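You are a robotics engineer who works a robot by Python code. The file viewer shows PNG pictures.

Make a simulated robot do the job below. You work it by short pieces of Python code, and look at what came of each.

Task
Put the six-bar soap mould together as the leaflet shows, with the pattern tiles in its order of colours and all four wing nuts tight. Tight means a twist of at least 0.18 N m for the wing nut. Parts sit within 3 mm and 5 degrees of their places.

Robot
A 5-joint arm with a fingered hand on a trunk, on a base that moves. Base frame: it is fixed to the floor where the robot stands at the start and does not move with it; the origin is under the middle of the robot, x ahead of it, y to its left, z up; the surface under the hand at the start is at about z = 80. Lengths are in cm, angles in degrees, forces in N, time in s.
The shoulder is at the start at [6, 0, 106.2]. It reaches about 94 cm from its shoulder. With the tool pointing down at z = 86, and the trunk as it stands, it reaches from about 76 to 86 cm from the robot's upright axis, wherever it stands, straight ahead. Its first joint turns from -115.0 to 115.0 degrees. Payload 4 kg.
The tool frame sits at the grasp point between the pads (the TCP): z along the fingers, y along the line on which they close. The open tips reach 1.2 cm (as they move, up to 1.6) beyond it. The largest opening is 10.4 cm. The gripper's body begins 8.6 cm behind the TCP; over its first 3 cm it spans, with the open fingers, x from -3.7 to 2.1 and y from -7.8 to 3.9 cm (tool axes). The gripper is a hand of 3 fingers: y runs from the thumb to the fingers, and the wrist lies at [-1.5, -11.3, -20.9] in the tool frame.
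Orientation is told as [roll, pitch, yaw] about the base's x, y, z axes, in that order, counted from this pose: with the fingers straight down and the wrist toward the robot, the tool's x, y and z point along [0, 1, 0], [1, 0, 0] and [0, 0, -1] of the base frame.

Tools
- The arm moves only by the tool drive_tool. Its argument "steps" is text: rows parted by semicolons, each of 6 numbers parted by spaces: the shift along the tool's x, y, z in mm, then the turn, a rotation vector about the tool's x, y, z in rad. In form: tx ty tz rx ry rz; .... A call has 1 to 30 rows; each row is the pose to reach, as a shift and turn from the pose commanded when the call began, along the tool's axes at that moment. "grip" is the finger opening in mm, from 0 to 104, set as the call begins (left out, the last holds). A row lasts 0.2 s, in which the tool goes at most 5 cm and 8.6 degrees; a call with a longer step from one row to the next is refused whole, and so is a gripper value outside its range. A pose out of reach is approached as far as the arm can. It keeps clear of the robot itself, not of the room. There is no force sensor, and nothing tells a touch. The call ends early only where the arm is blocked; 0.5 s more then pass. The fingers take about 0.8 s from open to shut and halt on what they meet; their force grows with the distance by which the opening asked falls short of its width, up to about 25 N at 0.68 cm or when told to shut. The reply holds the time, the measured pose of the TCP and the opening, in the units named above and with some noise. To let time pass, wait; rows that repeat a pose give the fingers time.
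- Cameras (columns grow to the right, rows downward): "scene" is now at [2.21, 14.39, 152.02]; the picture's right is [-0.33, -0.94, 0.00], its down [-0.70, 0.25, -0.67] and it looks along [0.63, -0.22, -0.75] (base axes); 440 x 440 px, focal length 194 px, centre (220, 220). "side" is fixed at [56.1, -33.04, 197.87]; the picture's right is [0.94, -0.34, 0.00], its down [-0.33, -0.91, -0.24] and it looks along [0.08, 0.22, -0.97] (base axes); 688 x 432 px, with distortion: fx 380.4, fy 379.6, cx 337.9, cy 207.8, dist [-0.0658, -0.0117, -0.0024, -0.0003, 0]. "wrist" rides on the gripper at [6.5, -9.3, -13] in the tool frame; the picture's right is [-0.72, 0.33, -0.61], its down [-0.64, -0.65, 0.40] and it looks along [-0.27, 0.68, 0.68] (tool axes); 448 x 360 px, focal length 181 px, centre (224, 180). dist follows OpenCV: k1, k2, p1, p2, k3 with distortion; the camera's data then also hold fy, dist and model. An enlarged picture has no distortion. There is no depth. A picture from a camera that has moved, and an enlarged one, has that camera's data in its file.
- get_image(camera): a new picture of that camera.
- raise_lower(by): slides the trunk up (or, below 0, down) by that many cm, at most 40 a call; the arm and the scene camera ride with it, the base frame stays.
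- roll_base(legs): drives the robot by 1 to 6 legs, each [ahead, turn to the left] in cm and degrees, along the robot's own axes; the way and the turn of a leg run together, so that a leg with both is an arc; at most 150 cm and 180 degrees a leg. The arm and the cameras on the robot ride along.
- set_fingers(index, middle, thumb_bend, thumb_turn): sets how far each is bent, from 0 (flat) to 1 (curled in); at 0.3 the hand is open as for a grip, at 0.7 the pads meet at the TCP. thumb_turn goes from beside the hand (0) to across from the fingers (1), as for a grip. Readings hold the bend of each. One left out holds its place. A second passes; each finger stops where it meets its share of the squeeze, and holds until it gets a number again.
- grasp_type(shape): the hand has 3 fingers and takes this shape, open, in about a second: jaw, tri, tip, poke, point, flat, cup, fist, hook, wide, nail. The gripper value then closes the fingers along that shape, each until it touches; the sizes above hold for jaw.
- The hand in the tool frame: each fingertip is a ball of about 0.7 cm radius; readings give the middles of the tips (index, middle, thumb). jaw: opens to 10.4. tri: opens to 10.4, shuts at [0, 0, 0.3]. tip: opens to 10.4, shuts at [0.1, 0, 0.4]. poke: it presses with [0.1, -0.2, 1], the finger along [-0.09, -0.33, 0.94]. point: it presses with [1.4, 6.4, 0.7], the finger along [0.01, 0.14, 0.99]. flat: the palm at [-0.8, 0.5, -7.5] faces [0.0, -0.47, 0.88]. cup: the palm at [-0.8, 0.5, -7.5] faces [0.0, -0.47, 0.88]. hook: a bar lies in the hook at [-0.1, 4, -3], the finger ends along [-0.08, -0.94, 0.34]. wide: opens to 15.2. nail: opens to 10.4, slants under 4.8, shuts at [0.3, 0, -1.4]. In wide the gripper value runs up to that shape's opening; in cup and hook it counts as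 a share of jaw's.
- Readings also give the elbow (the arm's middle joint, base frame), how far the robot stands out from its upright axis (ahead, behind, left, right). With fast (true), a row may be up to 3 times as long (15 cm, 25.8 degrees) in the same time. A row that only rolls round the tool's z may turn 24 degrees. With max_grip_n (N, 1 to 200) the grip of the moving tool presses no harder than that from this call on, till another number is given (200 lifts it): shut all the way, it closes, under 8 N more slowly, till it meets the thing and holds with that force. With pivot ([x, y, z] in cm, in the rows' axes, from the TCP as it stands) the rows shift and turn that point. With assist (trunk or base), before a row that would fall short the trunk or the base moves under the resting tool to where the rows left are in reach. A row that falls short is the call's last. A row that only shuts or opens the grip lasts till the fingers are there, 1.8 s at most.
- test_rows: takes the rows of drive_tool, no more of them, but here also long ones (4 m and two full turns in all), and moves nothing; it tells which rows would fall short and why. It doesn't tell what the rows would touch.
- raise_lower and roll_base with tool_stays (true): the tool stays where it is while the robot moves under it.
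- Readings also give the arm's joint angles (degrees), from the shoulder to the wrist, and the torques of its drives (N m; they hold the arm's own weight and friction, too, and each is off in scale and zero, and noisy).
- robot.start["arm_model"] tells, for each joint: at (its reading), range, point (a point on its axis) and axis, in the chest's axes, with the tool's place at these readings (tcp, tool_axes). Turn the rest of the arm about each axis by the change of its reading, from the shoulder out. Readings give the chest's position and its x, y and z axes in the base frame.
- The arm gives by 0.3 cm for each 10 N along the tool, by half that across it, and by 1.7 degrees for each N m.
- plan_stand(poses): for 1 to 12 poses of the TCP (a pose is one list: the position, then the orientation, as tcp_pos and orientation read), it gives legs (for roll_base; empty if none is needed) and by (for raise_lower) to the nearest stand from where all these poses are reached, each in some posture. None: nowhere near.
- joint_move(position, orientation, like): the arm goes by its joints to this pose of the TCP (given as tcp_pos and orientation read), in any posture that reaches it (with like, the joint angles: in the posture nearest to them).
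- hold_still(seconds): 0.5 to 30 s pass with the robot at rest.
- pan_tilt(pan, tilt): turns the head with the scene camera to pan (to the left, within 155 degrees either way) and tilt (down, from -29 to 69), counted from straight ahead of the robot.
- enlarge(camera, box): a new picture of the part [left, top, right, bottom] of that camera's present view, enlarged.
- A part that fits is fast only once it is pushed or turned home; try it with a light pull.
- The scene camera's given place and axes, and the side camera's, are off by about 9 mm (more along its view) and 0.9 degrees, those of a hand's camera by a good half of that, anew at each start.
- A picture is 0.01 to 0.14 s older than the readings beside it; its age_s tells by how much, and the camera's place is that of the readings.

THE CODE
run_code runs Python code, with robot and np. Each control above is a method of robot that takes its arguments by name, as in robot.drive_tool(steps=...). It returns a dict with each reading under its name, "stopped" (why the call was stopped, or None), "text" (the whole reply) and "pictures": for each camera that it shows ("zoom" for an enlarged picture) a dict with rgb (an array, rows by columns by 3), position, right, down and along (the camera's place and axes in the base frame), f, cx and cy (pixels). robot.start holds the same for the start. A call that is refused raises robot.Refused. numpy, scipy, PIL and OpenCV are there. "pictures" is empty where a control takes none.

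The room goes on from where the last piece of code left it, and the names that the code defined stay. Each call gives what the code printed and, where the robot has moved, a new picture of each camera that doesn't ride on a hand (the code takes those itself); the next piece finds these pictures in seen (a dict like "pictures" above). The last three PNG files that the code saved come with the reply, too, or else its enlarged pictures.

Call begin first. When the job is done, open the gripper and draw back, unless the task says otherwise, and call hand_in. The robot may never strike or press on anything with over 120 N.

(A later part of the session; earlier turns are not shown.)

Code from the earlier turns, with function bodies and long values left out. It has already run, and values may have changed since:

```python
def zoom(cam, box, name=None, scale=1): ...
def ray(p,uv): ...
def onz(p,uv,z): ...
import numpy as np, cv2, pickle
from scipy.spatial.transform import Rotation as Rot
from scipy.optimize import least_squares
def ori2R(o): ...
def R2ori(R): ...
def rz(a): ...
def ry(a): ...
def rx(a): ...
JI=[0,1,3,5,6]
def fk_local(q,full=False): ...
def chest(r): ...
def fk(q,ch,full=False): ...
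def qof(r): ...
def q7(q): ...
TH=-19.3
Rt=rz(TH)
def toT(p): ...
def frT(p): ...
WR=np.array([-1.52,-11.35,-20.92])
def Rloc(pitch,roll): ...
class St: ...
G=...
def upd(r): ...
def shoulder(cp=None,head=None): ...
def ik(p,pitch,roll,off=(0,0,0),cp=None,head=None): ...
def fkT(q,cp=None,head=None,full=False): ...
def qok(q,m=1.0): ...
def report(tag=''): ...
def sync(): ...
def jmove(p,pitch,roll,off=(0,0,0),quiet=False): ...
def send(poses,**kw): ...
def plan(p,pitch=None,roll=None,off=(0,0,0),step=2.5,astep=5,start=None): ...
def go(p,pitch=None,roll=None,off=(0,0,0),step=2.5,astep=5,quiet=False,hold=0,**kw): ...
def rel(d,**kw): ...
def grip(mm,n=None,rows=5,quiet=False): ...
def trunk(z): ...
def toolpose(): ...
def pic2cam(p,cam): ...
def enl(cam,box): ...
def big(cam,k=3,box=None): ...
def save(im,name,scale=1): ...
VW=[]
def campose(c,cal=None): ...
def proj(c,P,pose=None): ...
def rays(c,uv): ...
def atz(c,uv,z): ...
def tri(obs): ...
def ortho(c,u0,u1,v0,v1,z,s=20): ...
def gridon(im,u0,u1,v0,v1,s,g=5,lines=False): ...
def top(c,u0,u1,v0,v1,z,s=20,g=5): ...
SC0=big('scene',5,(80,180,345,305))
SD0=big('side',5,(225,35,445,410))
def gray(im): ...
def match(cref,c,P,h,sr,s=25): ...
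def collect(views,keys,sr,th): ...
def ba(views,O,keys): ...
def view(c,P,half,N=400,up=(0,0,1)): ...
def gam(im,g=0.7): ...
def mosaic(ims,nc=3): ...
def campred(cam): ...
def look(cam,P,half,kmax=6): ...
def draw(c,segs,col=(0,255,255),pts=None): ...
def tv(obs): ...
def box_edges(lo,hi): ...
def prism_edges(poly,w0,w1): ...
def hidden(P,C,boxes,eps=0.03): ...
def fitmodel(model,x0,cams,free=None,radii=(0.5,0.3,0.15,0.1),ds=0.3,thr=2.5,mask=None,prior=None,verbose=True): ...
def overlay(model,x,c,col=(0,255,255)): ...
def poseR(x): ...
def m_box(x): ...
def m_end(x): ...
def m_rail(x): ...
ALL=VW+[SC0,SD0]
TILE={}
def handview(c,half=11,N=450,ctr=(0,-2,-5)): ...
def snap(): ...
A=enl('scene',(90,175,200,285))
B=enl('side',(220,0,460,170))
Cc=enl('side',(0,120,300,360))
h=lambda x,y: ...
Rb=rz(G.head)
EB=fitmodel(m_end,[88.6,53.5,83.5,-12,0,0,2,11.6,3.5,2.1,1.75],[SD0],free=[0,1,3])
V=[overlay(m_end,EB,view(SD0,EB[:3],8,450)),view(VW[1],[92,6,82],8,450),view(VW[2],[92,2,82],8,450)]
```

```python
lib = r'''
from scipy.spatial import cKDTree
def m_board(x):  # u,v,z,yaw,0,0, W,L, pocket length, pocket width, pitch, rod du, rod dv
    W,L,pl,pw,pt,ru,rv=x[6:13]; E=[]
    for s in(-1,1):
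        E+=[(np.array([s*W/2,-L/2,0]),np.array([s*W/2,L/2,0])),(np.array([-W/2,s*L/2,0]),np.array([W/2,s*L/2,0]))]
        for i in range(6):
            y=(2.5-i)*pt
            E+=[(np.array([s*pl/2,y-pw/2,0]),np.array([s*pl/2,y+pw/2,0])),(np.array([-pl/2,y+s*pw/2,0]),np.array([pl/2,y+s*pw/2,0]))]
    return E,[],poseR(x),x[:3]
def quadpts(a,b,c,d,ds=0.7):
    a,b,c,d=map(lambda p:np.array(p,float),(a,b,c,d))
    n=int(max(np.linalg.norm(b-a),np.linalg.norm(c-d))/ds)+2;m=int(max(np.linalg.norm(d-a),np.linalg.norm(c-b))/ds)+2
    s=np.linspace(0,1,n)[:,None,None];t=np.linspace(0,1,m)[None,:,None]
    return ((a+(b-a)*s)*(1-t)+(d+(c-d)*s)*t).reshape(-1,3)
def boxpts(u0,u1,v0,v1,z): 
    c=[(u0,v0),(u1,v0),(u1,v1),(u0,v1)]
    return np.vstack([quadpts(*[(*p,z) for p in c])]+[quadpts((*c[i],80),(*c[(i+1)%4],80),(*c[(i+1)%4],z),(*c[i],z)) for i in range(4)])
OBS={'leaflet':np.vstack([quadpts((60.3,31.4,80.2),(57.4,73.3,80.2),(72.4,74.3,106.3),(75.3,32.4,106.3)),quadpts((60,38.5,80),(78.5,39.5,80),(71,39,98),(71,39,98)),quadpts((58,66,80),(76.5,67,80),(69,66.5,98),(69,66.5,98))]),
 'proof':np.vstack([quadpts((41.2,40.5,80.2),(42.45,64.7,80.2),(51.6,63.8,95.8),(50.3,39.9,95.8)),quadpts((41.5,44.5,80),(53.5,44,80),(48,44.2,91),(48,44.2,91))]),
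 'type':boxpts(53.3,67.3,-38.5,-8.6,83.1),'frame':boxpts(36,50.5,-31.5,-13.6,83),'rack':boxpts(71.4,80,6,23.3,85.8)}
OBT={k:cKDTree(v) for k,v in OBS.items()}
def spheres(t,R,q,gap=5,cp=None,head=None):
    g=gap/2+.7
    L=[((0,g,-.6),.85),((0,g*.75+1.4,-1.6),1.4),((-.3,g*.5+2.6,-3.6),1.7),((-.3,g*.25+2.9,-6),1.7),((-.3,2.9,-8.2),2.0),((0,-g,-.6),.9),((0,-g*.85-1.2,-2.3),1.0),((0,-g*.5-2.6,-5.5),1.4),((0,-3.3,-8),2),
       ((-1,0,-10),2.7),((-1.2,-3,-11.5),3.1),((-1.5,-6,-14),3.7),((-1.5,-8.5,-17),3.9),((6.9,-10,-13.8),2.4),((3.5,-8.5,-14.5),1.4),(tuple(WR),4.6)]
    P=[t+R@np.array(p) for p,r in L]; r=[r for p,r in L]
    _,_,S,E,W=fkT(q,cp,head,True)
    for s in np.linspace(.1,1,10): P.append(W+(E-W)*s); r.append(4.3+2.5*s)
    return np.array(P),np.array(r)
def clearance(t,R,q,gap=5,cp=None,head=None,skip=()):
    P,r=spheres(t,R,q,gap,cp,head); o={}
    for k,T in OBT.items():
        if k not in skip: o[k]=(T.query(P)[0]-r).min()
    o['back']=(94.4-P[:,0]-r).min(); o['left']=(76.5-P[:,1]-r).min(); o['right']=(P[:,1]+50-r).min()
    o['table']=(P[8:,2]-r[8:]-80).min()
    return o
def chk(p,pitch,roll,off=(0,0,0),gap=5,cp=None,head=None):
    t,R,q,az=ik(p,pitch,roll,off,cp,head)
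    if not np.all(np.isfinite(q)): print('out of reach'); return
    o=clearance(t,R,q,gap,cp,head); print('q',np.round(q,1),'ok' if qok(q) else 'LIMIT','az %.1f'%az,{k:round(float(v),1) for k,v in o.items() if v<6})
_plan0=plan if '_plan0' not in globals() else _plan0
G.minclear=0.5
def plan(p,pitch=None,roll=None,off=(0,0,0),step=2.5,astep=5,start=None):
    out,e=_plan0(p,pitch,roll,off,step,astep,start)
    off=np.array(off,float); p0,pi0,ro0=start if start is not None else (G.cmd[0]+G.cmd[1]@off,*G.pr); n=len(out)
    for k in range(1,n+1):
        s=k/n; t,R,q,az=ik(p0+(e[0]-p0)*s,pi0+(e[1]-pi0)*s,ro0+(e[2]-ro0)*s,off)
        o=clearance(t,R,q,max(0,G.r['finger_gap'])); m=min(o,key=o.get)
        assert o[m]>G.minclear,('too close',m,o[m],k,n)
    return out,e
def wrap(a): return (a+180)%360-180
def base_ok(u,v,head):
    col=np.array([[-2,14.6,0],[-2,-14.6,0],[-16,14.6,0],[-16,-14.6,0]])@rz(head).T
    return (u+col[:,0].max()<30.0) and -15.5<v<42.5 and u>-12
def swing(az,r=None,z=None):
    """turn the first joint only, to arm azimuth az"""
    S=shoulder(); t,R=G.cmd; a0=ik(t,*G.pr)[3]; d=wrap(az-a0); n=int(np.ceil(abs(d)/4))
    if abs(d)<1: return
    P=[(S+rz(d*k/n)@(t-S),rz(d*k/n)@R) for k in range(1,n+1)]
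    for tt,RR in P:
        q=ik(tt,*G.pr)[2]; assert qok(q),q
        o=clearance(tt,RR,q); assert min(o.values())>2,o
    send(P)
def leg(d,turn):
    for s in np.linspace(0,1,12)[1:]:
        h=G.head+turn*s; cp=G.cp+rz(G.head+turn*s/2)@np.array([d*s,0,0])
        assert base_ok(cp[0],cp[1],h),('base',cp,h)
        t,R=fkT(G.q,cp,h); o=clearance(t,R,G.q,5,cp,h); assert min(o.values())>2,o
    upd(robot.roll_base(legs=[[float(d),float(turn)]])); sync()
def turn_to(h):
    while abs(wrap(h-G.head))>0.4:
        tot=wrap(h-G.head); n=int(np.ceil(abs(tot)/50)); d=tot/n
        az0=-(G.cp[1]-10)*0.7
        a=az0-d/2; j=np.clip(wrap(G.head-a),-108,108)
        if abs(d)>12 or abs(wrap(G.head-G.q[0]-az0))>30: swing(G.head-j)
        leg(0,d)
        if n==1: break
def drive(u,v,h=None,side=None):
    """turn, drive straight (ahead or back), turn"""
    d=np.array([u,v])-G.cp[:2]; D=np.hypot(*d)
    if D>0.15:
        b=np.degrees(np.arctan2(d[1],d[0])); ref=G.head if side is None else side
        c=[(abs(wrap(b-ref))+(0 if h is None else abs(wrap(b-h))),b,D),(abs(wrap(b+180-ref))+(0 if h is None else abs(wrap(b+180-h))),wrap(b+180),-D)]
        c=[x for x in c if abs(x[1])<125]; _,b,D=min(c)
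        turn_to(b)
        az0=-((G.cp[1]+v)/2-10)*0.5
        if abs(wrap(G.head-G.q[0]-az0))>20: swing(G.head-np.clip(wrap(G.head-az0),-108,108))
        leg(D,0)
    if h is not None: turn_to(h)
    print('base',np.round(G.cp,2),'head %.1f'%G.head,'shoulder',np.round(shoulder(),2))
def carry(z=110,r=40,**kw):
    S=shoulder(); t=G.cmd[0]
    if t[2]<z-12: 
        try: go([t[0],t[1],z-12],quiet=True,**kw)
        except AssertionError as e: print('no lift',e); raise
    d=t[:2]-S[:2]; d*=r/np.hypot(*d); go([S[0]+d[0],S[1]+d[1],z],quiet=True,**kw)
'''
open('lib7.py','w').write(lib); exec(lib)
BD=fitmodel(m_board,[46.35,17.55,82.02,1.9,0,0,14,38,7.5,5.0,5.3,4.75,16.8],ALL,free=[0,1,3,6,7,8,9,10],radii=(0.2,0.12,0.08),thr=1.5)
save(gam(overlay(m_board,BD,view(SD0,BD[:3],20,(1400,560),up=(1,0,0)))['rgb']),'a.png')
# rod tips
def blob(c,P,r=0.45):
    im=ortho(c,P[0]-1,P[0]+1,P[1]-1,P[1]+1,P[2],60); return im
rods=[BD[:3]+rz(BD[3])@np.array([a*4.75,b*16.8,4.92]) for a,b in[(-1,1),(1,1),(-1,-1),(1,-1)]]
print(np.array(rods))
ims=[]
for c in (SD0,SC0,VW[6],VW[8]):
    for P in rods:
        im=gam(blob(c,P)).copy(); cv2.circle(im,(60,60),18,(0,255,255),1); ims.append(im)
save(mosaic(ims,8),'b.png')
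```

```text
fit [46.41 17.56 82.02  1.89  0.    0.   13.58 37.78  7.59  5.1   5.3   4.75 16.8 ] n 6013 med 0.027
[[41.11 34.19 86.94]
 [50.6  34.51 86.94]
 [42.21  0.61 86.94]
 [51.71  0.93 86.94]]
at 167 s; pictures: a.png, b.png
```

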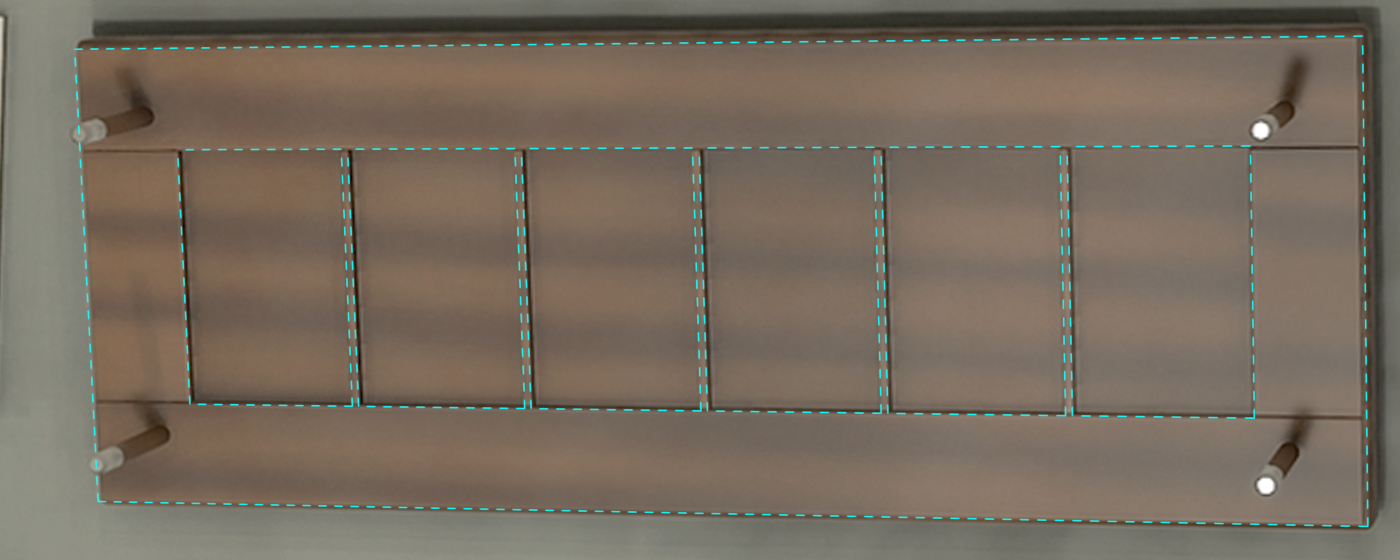

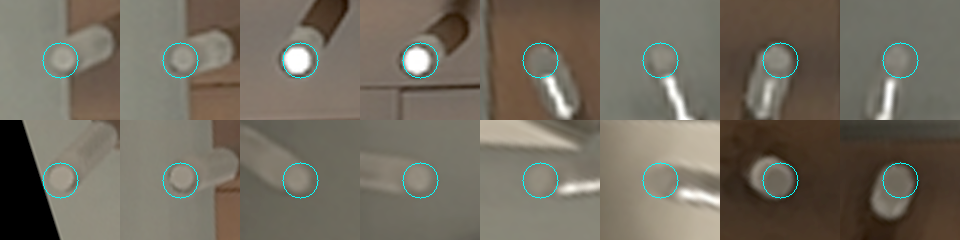

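```python
lib = r'''
def shoulder_v(p,az,us,pitch=0,roll=0,off=(0,0,0)):
    e=(Rloc(pitch,roll)@(np.array(off,float)-WR))[1]; a=np.radians(az)
    return p[1]-(p[0]-us)*np.tan(a)-e/np.cos(a)
def slide(vs):
    """drive straight along the present heading till the shoulder is at v=vs"""
    d=(vs-shoulder()[1])/np.sin(np.radians(G.head))
    if abs(d)>0.1: leg(d,0)
    print('base',np.round(G.cp,2),'head %.1f'%G.head,'shoulder',np.round(shoulder(),2))
def pocket(i,z=0): return BD[:3]+rz(BD[3])@np.array([0,(2.5-i)*5.3,z])
'''
open('lib8.py','w').write(lib); exec(lib)
carry(110,42)
turn_to(-90); print(G.r['text'])
slide(shoulder_v(TILE['purple'],2.2,shoulder()[0]))
go([45.7,-7.7,97],0,0)
W=big('wrist',2.1)
for k in ['purple','blue','yellow','green']:
    x=TILE[k].copy(); x[2]=81; x[6:9]=[7.27,4.76,0.98]; TILE[k]=x
    y=fitmodel(m_box,x,[W],free=[0,1,3],verbose=False); print(k,(y-x)[:4])
save(W,'a.png')
```

```text
time_s: 181.4
tcp_pos: [34.94, -25.7, 110.05]
orientation: [0.1, 0.2, -30.6]
finger_gap: 10.27
shape: jaw
bend: [0.31, 0.3, 0.3, 0.97]
fingertips: [[0.55, 5.69, 0.2], [-1.11, 5.87, 0.41], [0.02, -6.04, 0.2]]
joint angles: [-78.6, 1.1, 0.0, 137.6, 0.0, 4.6, 0.0]
joint torques: [0.38, -6.59, -0.25, -8.48, 0.02, -0.65, -0.05]
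elbow: [1.59, -7.94, 155.25]
trunk travel left (down, up): [-72.5, 26.5]
robot x, y, heading: [0.07, 0.08, -109.1]
stands out: [28.6, 28.6, 48.8, 32.6]
chest position: [0.02, -0.03, 121.22]
chest axes: [[-0.3283, -0.9446, 0.0002], [0.9446, -0.3283, -0.0003], [0.0003, 0.0001, 1.0]]
head pan, tilt: [-19.5, 48.3]
base [  0.08  -5.24 121.22] head -89.9 shoulder [  0.09 -11.24 121.22]
go tcp [45.73 -7.48 97.  ] fk [45.68 -7.68 97.01] q [-92.5  26.6 133.  -16.5  -0.1] az 2.6 pitch 0.1 gap 10.27 err [0.03 0.22 0.  ] rot [-0.1  0.1  0.1]
purple [ 0.06 -0.15  0.   -0.09]
blue [ 0.09 -0.11  0.   -0.2 ]
yellow [ 0.07 -0.11  0.   -0.08]
green [ 0.07 -0.12  0.    0.15]
at 185 s; pictures: scene, side, a.png
```

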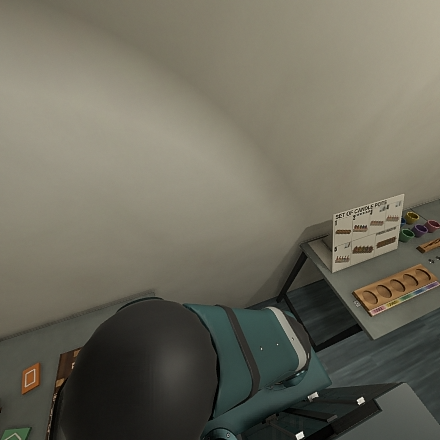

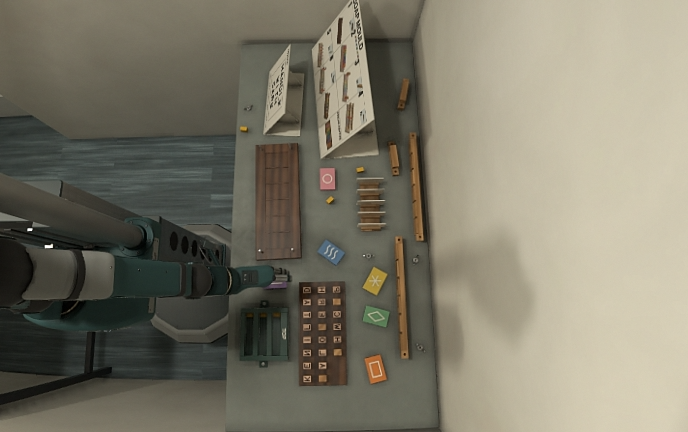

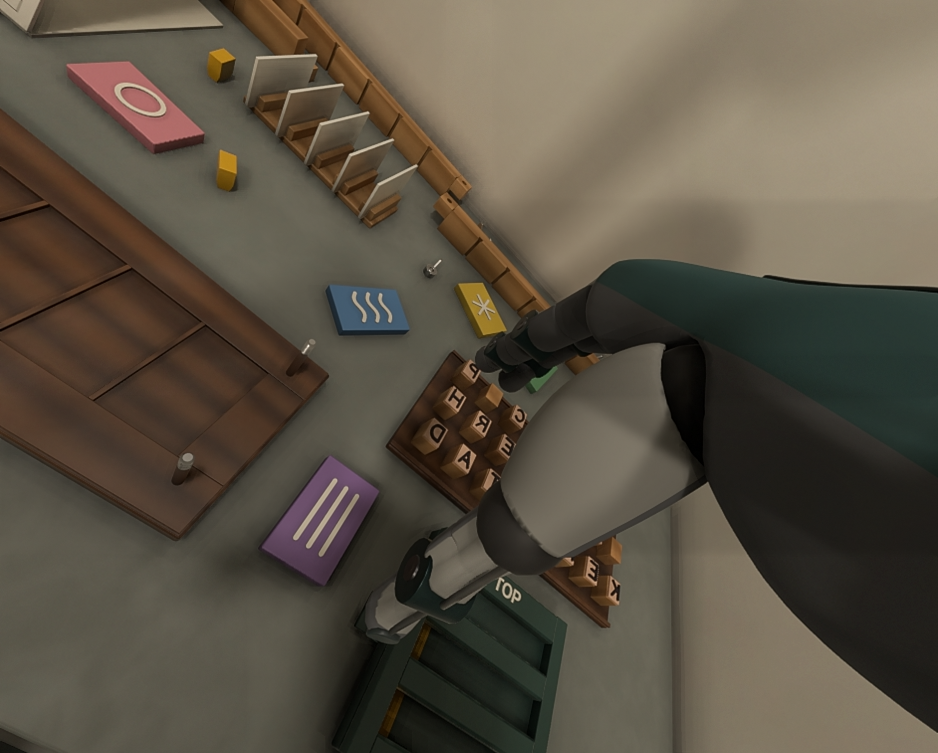

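```python
lib = r'''
G.bl=[]; G.dl=[]
def upd(r):
    G.r=r
    cp=toT(r['chest position']); cp[:2]=(cp[:2]+toT(list(r['robot x, y, heading'][:2])+[0])[:2])/2
    ca=np.array(r['chest axes']); hd=wrap(np.degrees(np.arctan2(ca[0][1]-ca[1][0],ca[0][0]+ca[1][1]))-TH)
    hd=hd+0.3*wrap(r['robot x, y, heading'][2]-TH-hd)
    v=np.r_[cp,hd]
    if G.bl and (np.abs(v-np.mean(G.bl,0))>[.25,.25,.25,.4]).any(): G.bl=[];G.dl=[]
    if not G.bl or (v!=G.bl[-1]).any(): G.bl=(G.bl+[v])[-12:]
    m=np.mean(G.bl,0); G.cp=m[:3]; G.head=m[3]
    G.p=toT(r['tcp_pos']); G.R=Rt.T@ori2R(r['orientation']); G.q=qof(r)
    e=(G.p.copy(),G.q.copy())
    if not G.dl or (G.dl[-1][0]!=e[0]).any(): G.dl=(G.dl+[e])[-6:]
    G.log.append({k:v for k,v in r.items() if k not in('pictures','text')})
    if r.get('stopped'): print('STOPPED:',r['stopped'])
    return r
def toolpose():
    pf,Rf=fkT(G.q); n=len(G.dl)
    d=np.mean([p-fkT(q)[0] for p,q in G.dl],0) if n else 0
    w=Rot.from_matrix(Rf.T@G.R).as_rotvec()
    return pf+d*n/(n+1.5),Rf@Rot.from_rotvec(0.15*w).as_matrix()
_leg0=leg if '_leg0' not in globals() else _leg0
def leg(d,turn):
    _leg0(d,turn); G.bl=[];G.dl=[]; upd(G.r); sync()
def resync():
    """take the measured pose as the commanded one (free air only)"""
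    G.cmd=toolpose(); G.pr=(G.q[1:4].sum()-143,G.q[4])
def report(tag=''):
    p,R=toolpose(); s=f"{tag} tcp {np.round(p,2)} q {G.q} az {wrap(G.head-G.q[0]):.1f} gap {G.r['finger_gap']}"
    s+=f" err {np.round(p-G.cmd[0],2)} rot {np.round(np.degrees(Rot.from_matrix(R@G.cmd[1].T).as_rotvec()),1)} tq {np.round(np.array(G.r['joint torques'])[JI],1)}"
    print(s)
def tips():
    p,R=toolpose(); return p+np.array(G.r['fingertips'])@R.T
def three(P,half=6,N=450,cams=('wrist','side','scene')):
    C=[look(c,P,half*1.25) for c in cams]; return C,[view(c,P,half,N) for c in C]
'''
open('lib9.py','w').write(lib); exec(lib)
upd(robot.pan_tilt(pan=80,tilt=60))
x=TILE['purple']; off=np.array([-0.15,0,0])
grip(88,quiet=True)
go([x[0],x[1],88],0,0,off); go([x[0],x[1],83],0,0,off); go([x[0],x[1],81.25],0,0,off,step=0.6)
print(tips())
C,V=three([x[0],x[1],81.5],7); save(gam(mosaic(V)),'a.png')
```

```text
go tcp [45.79 -7.35 87.99] q [-92.7  42.9 129.1 -29.    0.1] az 2.8 gap 8.68 err [ 0.1   0.18 -0.01] rot [ 0.1  0.  -0. ] tq [ -0.2 -12.8  -3.4  -0.7   0. ]
go tcp [45.67 -7.36 82.97] q [-92.7  52.  125.4 -34.3   0.1] az 2.8 gap 8.68 err [-0.02  0.18 -0.03] rot [ 0.   0.1 -0. ] tq [  0.1 -14.4  -2.6  -0.7  -0. ]
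go tcp [45.95 -7.33 81.91] q [-92.7  53.7 123.4 -32.9   0.2] az 2.8 gap 8.74 err [0.25 0.21 0.66] rot [ 0.   1.2 -0.1] tq [ 0.2 -6.9  2.2  1.  -0.3]
[[51.01 -6.43 81.42]
 [51.08 -8.1  81.48]
 [40.53 -7.63 81.73]]
at 192 s; pictures: scene, side, a.png
```

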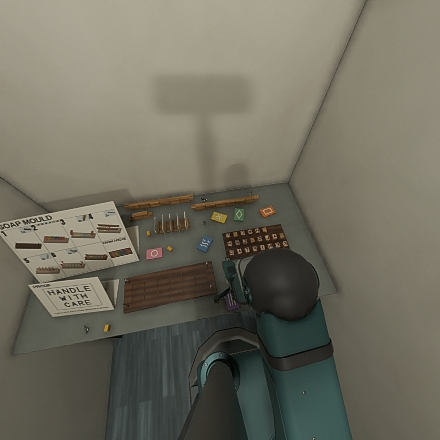

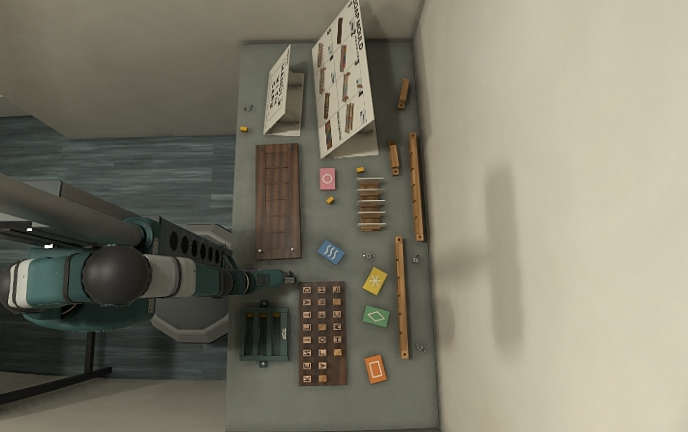

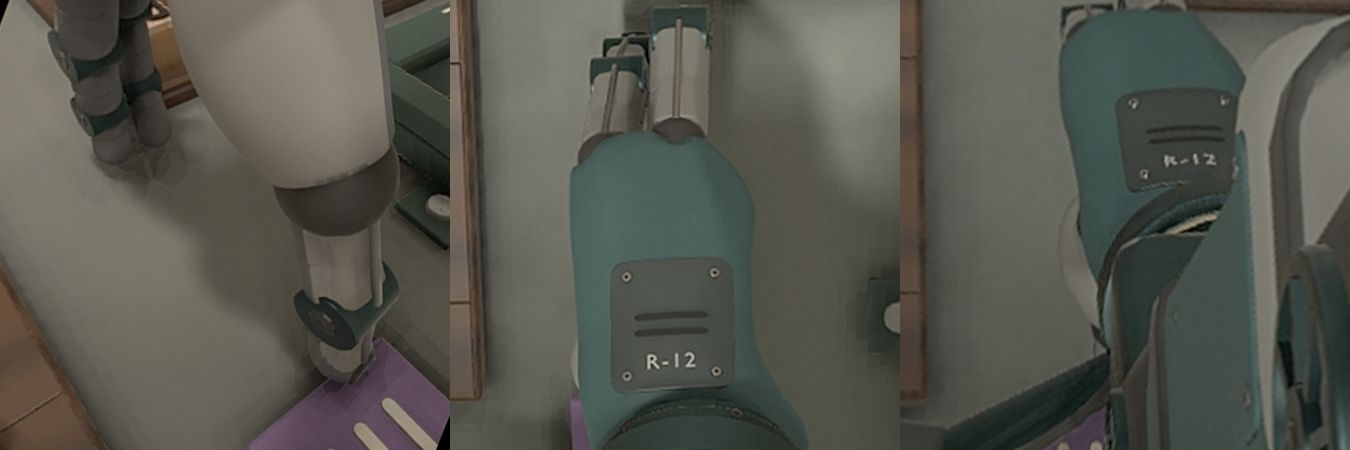

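```python
go([x[0],x[1],90],0,0,off,step=1)
W=big('wrist',2.1); save(W,'a.png')
S=look('side',[43,-7,81],16); save(top(S,30,58,-22,8,81,22,2),'b.png')
for l in G.log[-9:]: print(l['time_s'],toT(l['tcp_pos']),l['joint angles'],l['finger_gap'],l['chest position'])
print(x)
```

```text
go tcp [45.71 -7.35 89.96] q [-92.7  39.3 130.3 -26.5   0.1] az 2.8 gap 8.75 err [ 0.02  0.19 -0.04] rot [ 0.1  0.1 -0. ] tq [  0.1 -12.9  -4.2  -0.6  -0. ]
181.4 [ 41.47 -12.71 110.05] [-78.6, 1.1, 0.0, 137.6, 0.0, 4.6, 0.0] 10.27 [0.02, -0.03, 121.22]
182.9 [ 41.53 -17.78 109.95] [-78.5, 1.1, 0.0, 137.6, 0.0, 4.6, 0.0] 10.27 [-1.63, -4.77, 121.22]
184.7 [45.73 -7.48 97.  ] [-92.5, 26.6, 0.0, 133.0, 0.0, -16.5, -0.1] 10.27 [-1.65, -4.81, 121.22]
186.8 [45.75 -7.43 96.99] [-92.5, 26.6, 0.0, 133.0, 0.0, -16.6, 0.0] 10.27 [-1.64, -4.81, 121.22]
188.4 [45.74 -7.43 96.98] [-92.5, 26.6, 0.0, 133.0, 0.0, -16.6, 0.0] 8.68 [-1.64, -4.81, 121.22]
189.7 [45.75 -7.33 87.99] [-92.7, 42.9, 0.0, 129.1, 0.0, -29.0, 0.1] 8.68 [-1.65, -4.81, 121.22]
190.6 [45.73 -7.37 83.07] [-92.7, 52.0, 0.0, 125.4, 0.0, -34.3, 0.1] 8.68 [-1.65, -4.8, 121.22]
191.7 [45.8  -7.25 81.9 ] [-92.7, 53.7, 0.0, 123.4, 0.0, -32.9, 0.2] 8.74 [-1.68, -4.78, 121.25]
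194.0 [45.66 -7.39 89.95] [-92.7, 39.3, 0.0, 130.3, 0.0, -26.5, 0.1] 8.75 [-1.64, -4.81, 121.22]
[45.7  -7.69 81.    2.23  0.    0.    7.27  4.76  0.98]
at 194 s; pictures: scene, side, a.png, b.png
```

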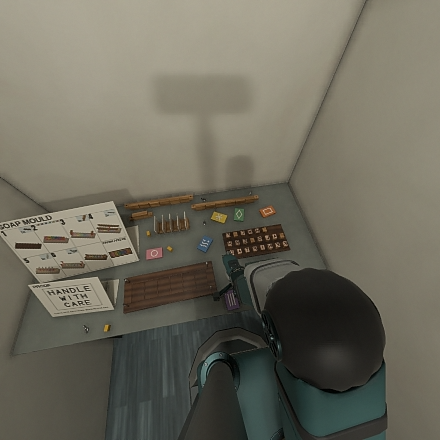

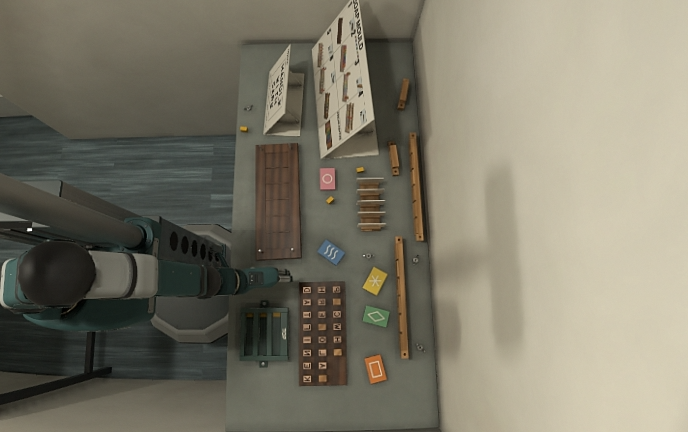

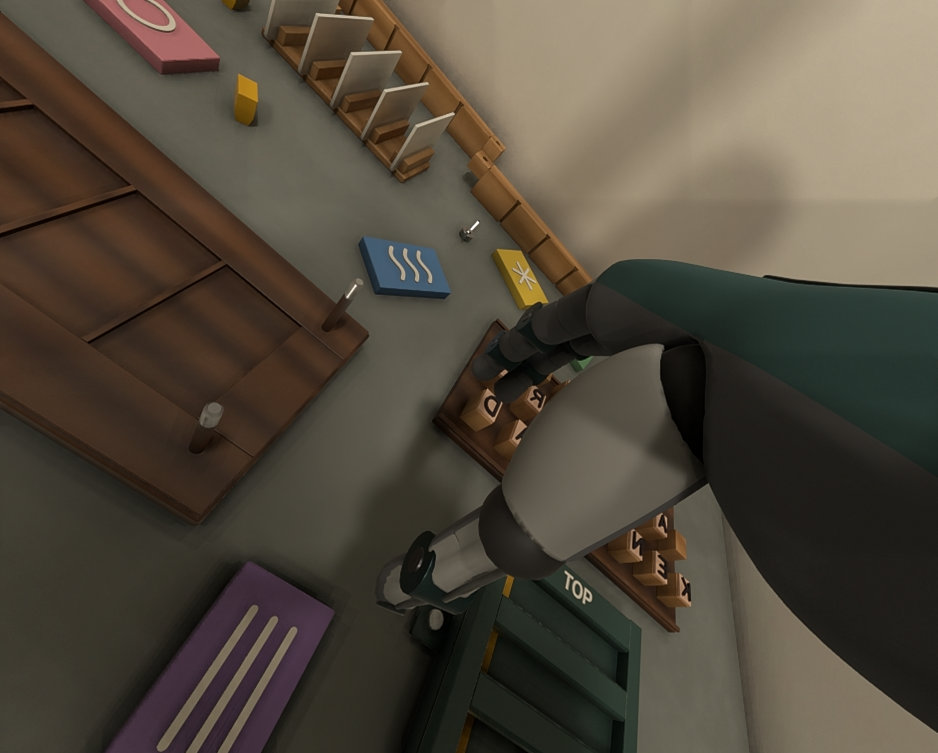

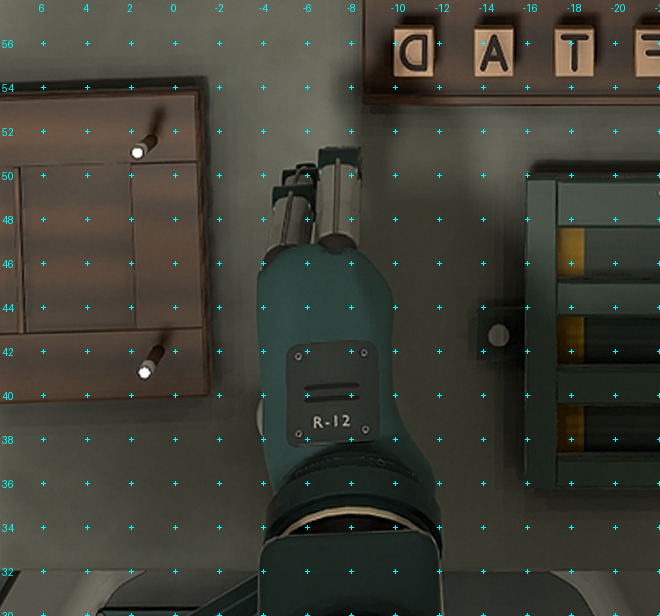

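```python
lib = r'''
def handmask(c,W,ps,skip_tips=False):
    """points not hidden by the hand (rough), for any camera"""
    t,R=c['tool']; ft=np.array(c.get('ft',G.r['fingertips'])); S=[];rr=[]
    def chain(pts,rs):
        for i in range(len(pts)-1):
            for s in np.linspace(0,1,6): S.append(np.array(pts[i])*(1-s)+np.array(pts[i+1])*s); rr.append(rs[i]*(1-s)+rs[i+1]*s)
    for k,x0 in((0,.9),(1,-1.1)):
        f=ft[k]; chain([f,(f[0],f[1]*.55+2.6,-3.4),(x0,3.1,-8.2)],[.85,1.25,1.3])
    f=ft[2]; chain([f,(f[0]*.7,f[1]*.45-2.4,-5.3),(0,-3,-9.5)],[.95,1.3,1.9])
    chain([(-.5,2,-9),(-1,-3,-11.5),(-1.5,-6,-14.5),WR],[2.5,3,3.4,4.8])
    S=t+np.array(S)@R.T; rr=np.array(rr); C=ps[0]
    if c['cam']!='wrist' and 'arm' in c:
        E,Wp=c['arm']; S=np.vstack([S]+[Wp+(E-Wp)*s for s in np.linspace(0,1,10)]); rr=np.r_[rr,np.linspace(4.6,7,10)]
    d=W-C; L=np.linalg.norm(d,axis=1); d=d/L[:,None]; a=d@(S-C).T
    dist2=((S-C)**2).sum(1)[None]-a*a
    return ~((dist2<rr**2)&(a>0)&(a<L[:,None]+.3)).any(1)
_p2c=pic2cam if '_p2c' not in globals() else _p2c
def pic2cam(p,cam):
    c=_p2c(p,cam); c['ft']=G.r['fingertips']; c['arm']=fkT(G.q,full=True)[3:5]; return c
HSV={'pink':(165,180,60),'purple':(130,160,50),'blue':(95,115,60),'yellow':(20,32,130),'green':(50,80,50),'orange':(7,17,170)}
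def findtile(k,c,near,rad=12,z=81):
    s=15; im=ortho(c,near[0]-rad,near[0]+rad,near[1]-rad,near[1]+rad,z,s); h=cv2.cvtColor(im,cv2.COLOR_RGB2HSV).astype(int)
    a,b,sm=HSV[k]; m=(((h[...,0]>=a)&(h[...,0]<=b))|((k=='pink')&(h[...,0]<3)))&(h[...,1]>sm)&(h[...,2]>25)
    m=cv2.morphologyEx(m.astype(np.uint8),cv2.MORPH_OPEN,np.ones((3,3))); m=cv2.morphologyEx(m,cv2.MORPH_CLOSE,np.ones((7,7)))
    cs=cv2.findContours(m,cv2.RETR_EXTERNAL,cv2.CHAIN_APPROX_NONE)[0]; cn=max(cs,key=cv2.contourArea)
    bx=cv2.boxPoints(cv2.minAreaRect(cn)); P=np.c_[near[0]+rad-(bx[:,1]+.5)/s,near[1]+rad-(bx[:,0]+.5)/s]
    e=[P[1]-P[0],P[2]-P[1]]; L=[np.hypot(*v) for v in e]; v=e[int(np.argmax(L))]
    return P.mean(0),(np.degrees(np.arctan2(v[1],v[0]))+90)%180-90,sorted(L)
def seetile(k,cams,near=None,z=81):
    near=TILE[k] if near is None else near
    p,yaw,L=findtile(k,cams[0],near,z=z); print(k,'blob',p,'%.1f'%yaw,np.round(L,1))
    TILE[k]=fitmodel(m_box,[p[0],p[1],z,yaw,0,0,7.27,4.76,0.98],cams,free=[0,1,3],mask=handmask); return TILE[k]
'''
open('lib10.py','w').write(lib); exec(lib)
go([42,-7.6,99],10,0)
W=big('wrist',2.1)
x=seetile('purple',[W],(38,-7))
for k in ['blue','pink']: seetile(k,[W])
print(fitmodel(m_board,BD,[W],free=[0,1,3],radii=(0.3,0.12,0.08),thr=1.5,mask=handmask)-BD)
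save(gam(overlay(m_box,x,view(W,x[:3],10,600))['rgb']),'a.png')
```

```text
go tcp [42.13 -7.46 99.07] q [-92.8  20.5 133.1  -1.    0. ] az 2.9 gap 8.75 err [0.13 0.14 0.07] rot [ 0.  -0.4 -0. ] tq [ -0.1 -10.4  -6.5  -0.4  -0. ]
purple blob [36.61 -6.91] 2.5 [4.7 7.3]
fit [36.62 -6.93 81.    2.72  0.    0.    7.27  4.76  0.98] n 113 med 0.017
blue blob [62.93  0.48] -36.9 [5.1 7.7]
fit [ 63.24   0.5   81.   -36.83   0.     0.     7.27   4.76   0.98] n 129 med 0.007
pink blob [62.12 24.04] -90.0 [5.3 7.7]
fit [ 62.46  24.32  81.   -89.81   0.     0.     7.27   4.76   0.98] n 129 med 0.016
fit [46.52 17.5  82.02  1.9   0.    0.   13.58 37.78  7.59  5.1   5.3   4.75 16.8 ] n 560 med 0.014
[ 0.11 -0.06  0.    0.02  0.    0.    0.    0.    0.    0.    0.    0.    0.  ]
at 195 s; pictures: scene, side, a.png
```

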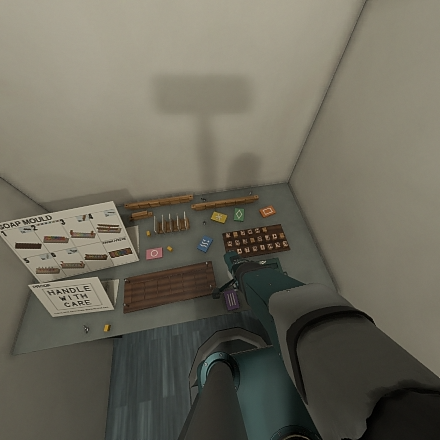

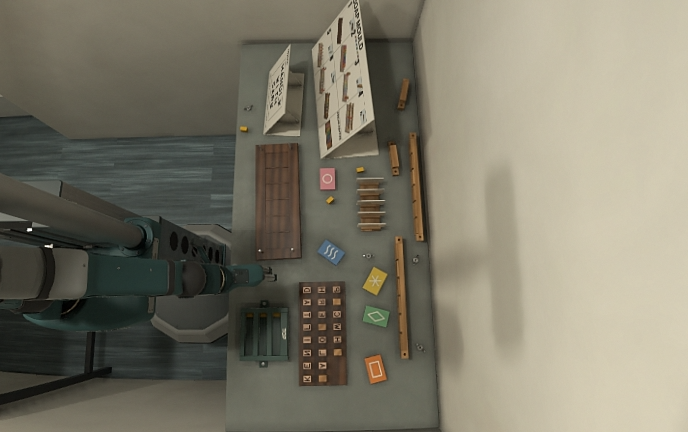

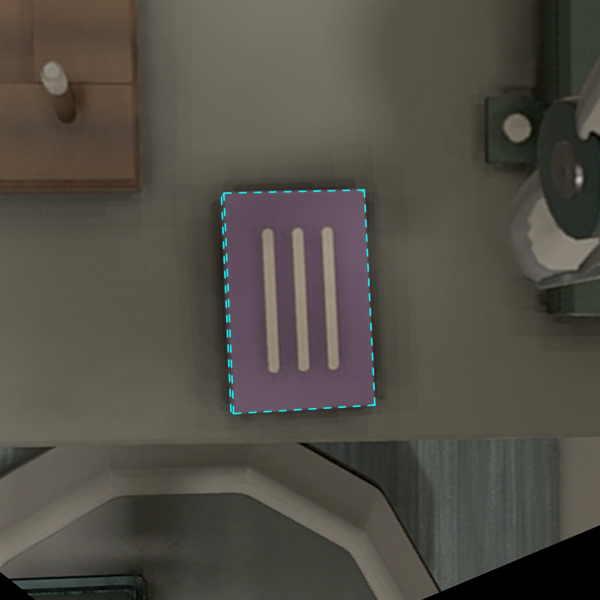

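```python
lib = r'''
def rowsof(poses):
    p0,Rc=G.cmd
    return '; '.join('%.3f %.3f %.3f %.6f %.6f %.6f'%(*(Rc.T@(t-p0)*10),*Rot.from_matrix(Rc.T@R).as_rotvec()) for t,R in poses)
def tst(p,pitch=None,roll=None,off=(0,0,0)):
    P,_=plan(p,pitch,roll,off,step=5,astep=8); print(robot.test_rows(steps=rowsof(P[:30]))['text'].split('\n')[0])
def anchor():
    """make the commanded pose a known one"""
    p,R=toolpose(); jmove(p,round(G.q[1:4].sum()-143,1) if abs(G.q[1:4].sum()-143-G.pr[0])>.6 else G.pr[0],G.q[4] if abs(G.q[4]-G.pr[1])>.6 else G.pr[1],quiet=True)
def relabel():
    G.cmd=(toolpose()[0],G.cmd[1])
'''
open('lib11.py','w').write(lib); exec(lib)
trunk(130); jmove([38,-7,104],0,0)
tst([x[0],x[1],81.2],0,0,off)
go([x[0],x[1],88],0,0,off); relabel(); go([x[0],x[1],84.5],0,0,off)
W=look('wrist',x[:3],8); x=seetile('purple',[W])
save(gam(overlay(m_box,x,view(W,x[:3],7,600))['rgb']),'a.png')
```

```text
Traceback (most recent call last):
  File "code27", line 14, in <module>
    trunk(130); jmove([38,-7,104],0,0)
                ~~~~~^^^^^^^^^^^^^^^^^
AssertionError: [-94.03  24.51 146.34 -27.85   0.  ]
at 197 s; pictures: scene, side
```

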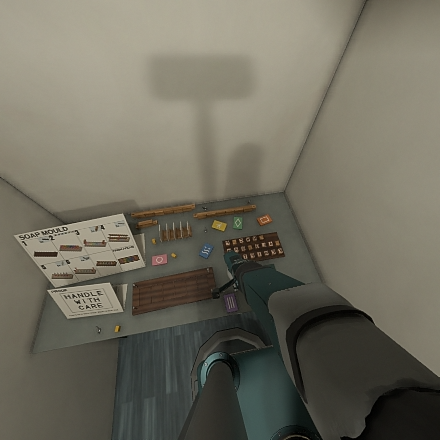

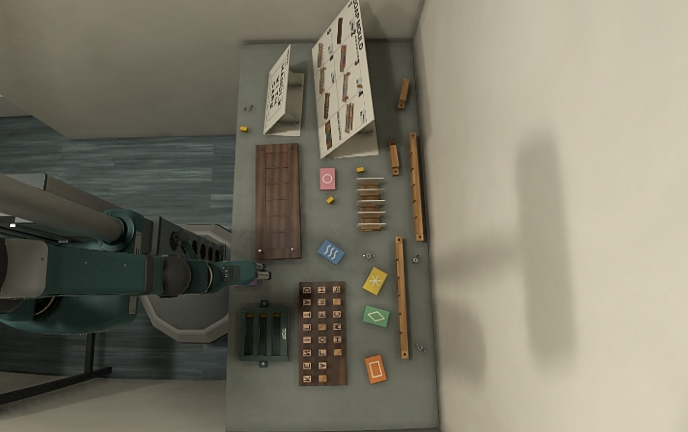

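```python
jmove([43,-7,103],0,0)
go([40,-7,94],0,0)
tst([x[0],x[1],81.2],0,0,off)
go([x[0],x[1],88],0,0,off); relabel(); go([x[0],x[1],84.5],0,0,off)
W=look('wrist',x[:3],8); x=seetile('purple',[W])
save(gam(overlay(m_box,x,view(W,x[:3],7,600))['rgb']),'a.png')
```

```text
jmove tcp [ 43.13  -6.97 103.04] q [-93.4  29.6 137.  -23.6   0. ] az 3.5 gap 8.75 err [0.13 0.03 0.04] rot [-0.  -0.  -0.2] tq [ -0.  -11.   -4.3  -0.7   0. ]
go tcp [40.06 -6.92 94.04] q [-93.7  46.5 136.8 -40.2   0.2] az 3.8 gap 8.74 err [0.06 0.08 0.04] rot [ 0.1  0.1 -0.3] tq [  0.1 -12.3  -2.   -0.7  -0. ]
every row is in reach
go tcp [36.67 -6.84 87.97] q [-94.2  59.1 135.8 -51.7  -0.2] az 4.3 gap 8.74 err [ 0.07 -0.06 -0.03] rot [-0.1  0.2 -0.1] tq [  0.3 -12.8   0.2  -0.7  -0. ]
go tcp [36.66 -6.76 84.52] q [-94.3  65.8 131.5 -54.2  -0.2] az 4.4 gap 8.74 err [0.06 0.03 0.02] rot [-0.1  0.1 -0.1] tq [ -0.  -13.2   0.4  -0.7  -0. ]
purple blob [36.45 -6.84] 2.4 [4.7 7.5]
fit [36.58 -6.9  81.    2.51  0.    0.    7.27  4.76  0.98] n 92 med 0.011
at 201 s; pictures: scene, side, a.png
```

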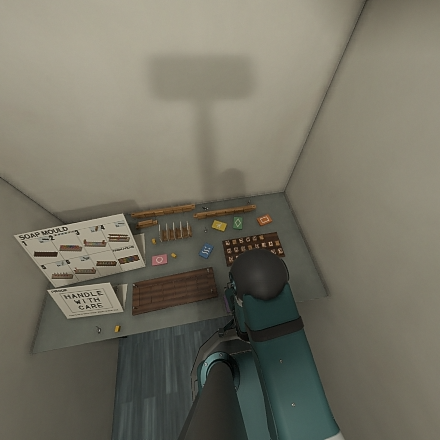

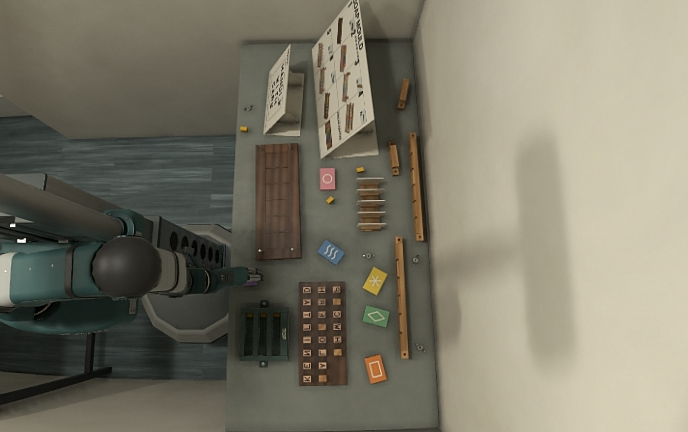

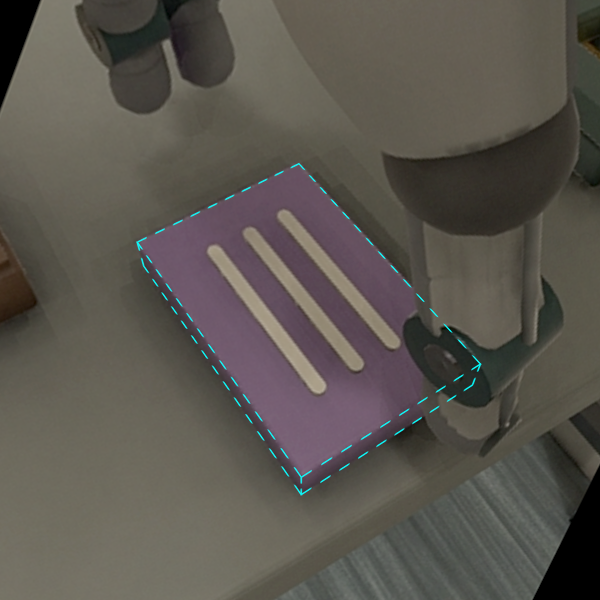

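```python
lib = r'''
def inhand(model,x,cams,free=(0,1,2,3,4,5),**kw):
    y=fitmodel(model,x,cams,free=free,mask=handmask,**kw); t,R=cams[0]['tool']
    G.obj=(R.T@(y[:3]-t),R.T@poseR(y)); G.om=(model,y)
    print('in hand',np.round(G.obj[0],2)); return y
def objpose(pose=None):
    t,R=toolpose() if pose is None else pose; Ro=R@G.obj[1]
    e=Rot.from_matrix(Ro).as_euler('ZYX',degrees=True); y=G.om[1].copy(); y[:3]=t+R@G.obj[0]; y[3:6]=e; return y
def attach(model,x):
    t,R=toolpose(); G.obj=(R.T@(x[:3]-t),R.T@poseR(x)); G.om=(model,np.array(x,float))
'''
open('lib12.py','w').write(lib); exec(lib)
go([x[0],x[1],82.2],0,0,off,step=1.2); go([x[0],x[1],81.22],0,0,off,step=0.5)
grip(0,8); report(); attach(m_box,x)
rel([0,0,2.5],step=0.8)
W=look('wrist',objpose()[:3],7); y=inhand(m_box,objpose(),[W]); print(G.r['fingertips'],G.r['finger_gap'])
save(gam(overlay(m_box,y,view(W,y[:3],7,600))['rgb']),'a.png')
```

```text
go tcp [36.6  -6.69 82.2 ] q [-94.4  70.1 128.4 -55.4  -0.1] az 4.5 gap 8.74 err [0.03 0.07 0.  ] rot [-0.1  0.1 -0.1] tq [  0.1 -13.7   0.7  -0.7  -0. ]
go tcp [36.57 -6.69 81.18] q [-94.4  71.9 127.  -55.7  -0.1] az 4.5 gap 8.75 err [-0.    0.07 -0.04] rot [-0.1  0.2 -0.1] tq [  0.2 -13.8   1.1  -0.7  -0. ]
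grip 6.84 [0.45, 0.45, 0.43, 0.99] [[0.61, 4.02, 0.38], [-1.08, 3.97, 0.39], [-0.01, -4.41, 0.28]]
 tcp [36.64 -6.67 81.25] q [-94.4  71.8 127.  -55.7  -0.1] az 4.5 gap 6.84 err [0.07 0.08 0.03] rot [-0.1  0.1 -0.1] tq [  0.  -13.8   0.8  -0.6  -0. ]
go tcp [36.52 -6.76 83.7 ] q [-94.3  67.3 130.6 -54.7  -0.2] az 4.4 gap 6.83 err [-0.04 -0.01 -0.02] rot [-0.1  0.2 -0.1] tq [  0.2 -13.7   0.4  -0.8  -0.1]
fit [ 36.62  -6.87  83.06   2.92   0.36 -15.03   7.27   4.76   0.98] n 85 med 0.003
in hand [-0.12  0.09  0.64]
[[0.61, 4.02, 0.38], [-1.08, 3.97, 0.39], [-0.01, -4.41, 0.28]] 6.83
at 206 s; pictures: scene, side, a.png
```

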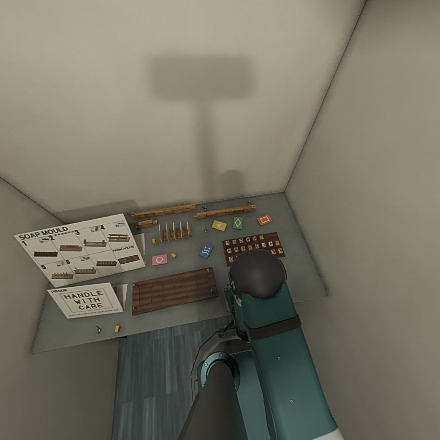

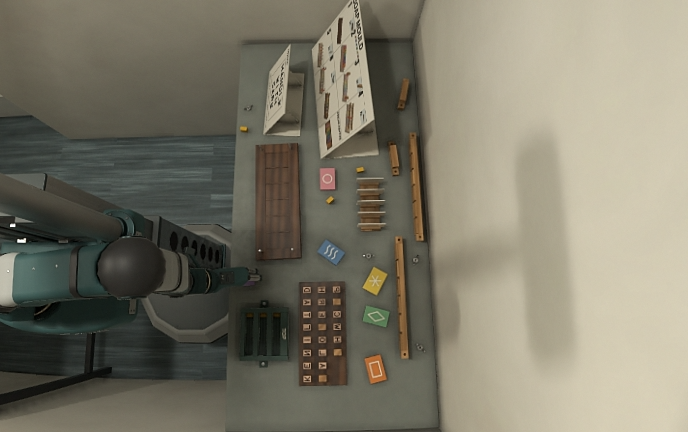

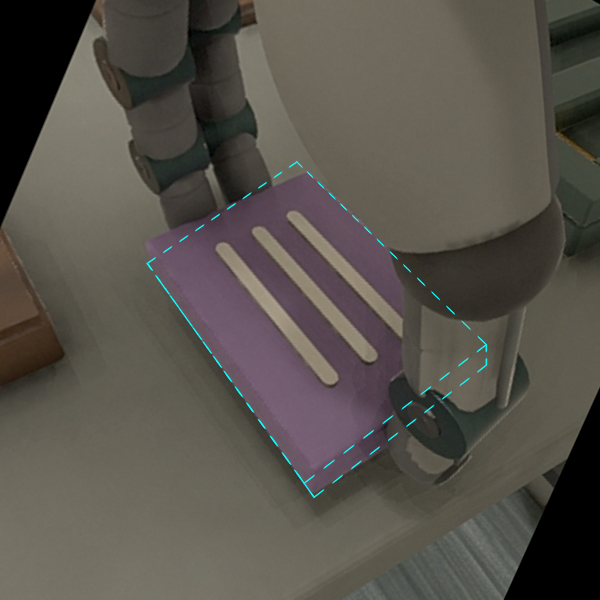

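```python
y0=np.array([36.4,-6.9,83.47,2.6,0,0,7.27,4.76,0.98])
y=inhand(m_box,y0,[W],free=[0,1,3],thr=1.2,radii=(0.35,0.2,0.1))
y=inhand(m_box,y,[W],free=[0,1,2,3,4,5],thr=1.2,radii=(0.1,0.08),prior=[.3,.3,.05,2,.5,.5,1,1,1])
save(gam(overlay(m_box,y,view(W,y[:3],7,600))['rgb']),'a.png')
```

```text
fit [36.33 -6.96 83.47  3.15  0.    0.    7.27  4.76  0.98] n 89 med 0.012
in hand [-0.19 -0.21  0.23]
fit [36.32 -6.96 83.48  3.11  0.23  0.89  7.27  4.76  0.98] n 93 med 0.008
in hand [-0.19 -0.22  0.22]
at 206 s; pictures: a.png
```

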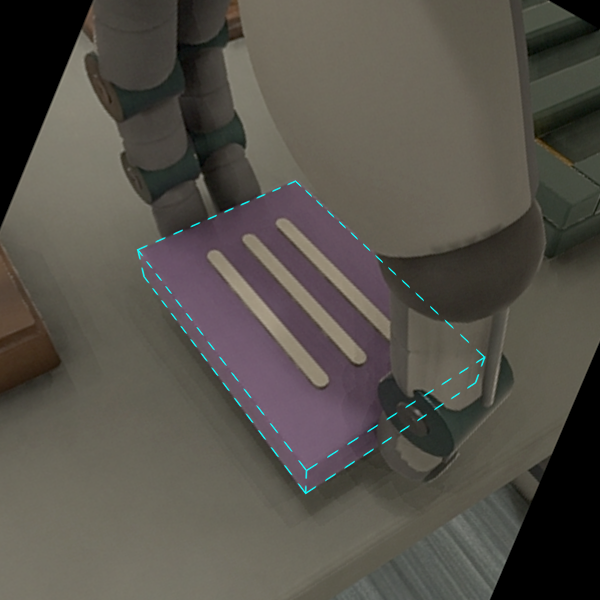

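```python
lib = r'''
def level(pr0=None):
    f=lambda x:(Rloc(*x)@G.obj[1])[:2,2]
    s=least_squares(f,G.pr if pr0 is None else pr0).x; Ro=Rloc(*s)@G.obj[1]
    return s[0],s[1],np.degrees(np.arctan2(Ro[1,0],Ro[0,0]))
def solve_pr(P,yaw,pr0=None,w=4,off=None):
    off=G.obj[0] if off is None else off
    def f(x):
        R=ik(P,x[0],x[1],off)[1]; e=np.degrees(Rot.from_matrix(R@G.obj[1]@rz(-yaw)).as_rotvec()); return e*[1,1,w]
    s=least_squares(f,G.pr if pr0 is None else pr0); return s.x[0],s.x[1],s.fun/[1,1,w]
def goobj(P,yaw,w=4,**kw):
    pi,ro,e=solve_pr(P,yaw,w=w)
    if not kw.get('quiet'): print('pitch,roll %.1f %.1f'%(pi,ro),'orientation error',np.round(e,2))
    go(P,pi,ro,G.obj[0],**kw)
def alignbase(P,yaw,pr0=None):
    pi,ro,ry_=level(pr0); az=wrap(yaw-ry_); print('level %.1f %.1f az %.1f'%(pi,ro,az))
    slide(shoulder_v(P,az,shoulder()[0],pi,ro,G.obj[0])); anchor()
def seeboard(cams,hide=None):
    def mk(c,W,ps):
        ok=handmask(c,W,ps)
        for m,x in (hide or []):
            _,B,R,t=m(x); B=[(np.array(lo)-.25,np.array(hi)+.25) for lo,hi in B]
            ok&=~hidden((W-t)@R,R.T@(ps[0]-t),B)
        return ok
    return fitmodel(m_board,BD,cams,free=[0,1,3],radii=(0.25,0.12,0.08),thr=1.3,mask=mk,verbose=False)
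def onb(B,u,v,z=0): return B[:3]+rz(B[3])@np.array([u,v,z])
PLACED=[] if 'PLACED' not in globals() else PLACED
'''
open('lib13.py','w').write(lib); exec(lib)
go([44,-7,93],0,0)
alignbase(pocket(4),1.89)
goobj(pocket(4,2.0),1.89); relabel()
W=big('wrist',2.5,(0,60,330,360))
y=inhand(m_box,objpose(),[W],free=[0,1,3],thr=1.2,radii=(0.25,0.15,0.1))
B=seeboard([W],[(m_box,y)]); print(B[:4]-BD[:4])
v=view(W,pocket(4),9,800); save(gam(overlay(m_board,B,overlay(m_box,y,v),(255,255,0))['rgb']),'a.png')
```

```text
go tcp [43.91 -6.96 92.97] q [-93.3  49.1 129.4 -35.3  -0.1] az 3.4 gap 6.82 err [-0.09  0.04 -0.03] rot [-0.1  0.2 -0.1] tq [  0.1 -14.1  -2.3  -0.8  -0. ]
level -0.0 -1.7 az 2.0
base [ -0.03  13.11 129.91] head -89.8 shoulder [ -0.01   7.11 129.91]
pitch,roll -0.0 -2.2 orientation error [-0.29 -0.01 -0.01]
go tcp [46.91  9.87 84.19] q [-91.6  65.3 115.5 -37.7  -2.1] az 1.8 gap 7.07 err [ 0.04  0.05 -0.05] rot [0.1 0.1 0.1] tq [  0.2 -15.7  -2.1  -0.8  -0. ]
fit [46.67  9.7  83.97  1.51  0.1  -0.23  7.27  4.76  0.98] n 84 med 0.008
in hand [-0.15 -0.25  0.22]
[ 0.02  0.06  0.   -0.01]
at 211 s; pictures: scene, side, a.png
```

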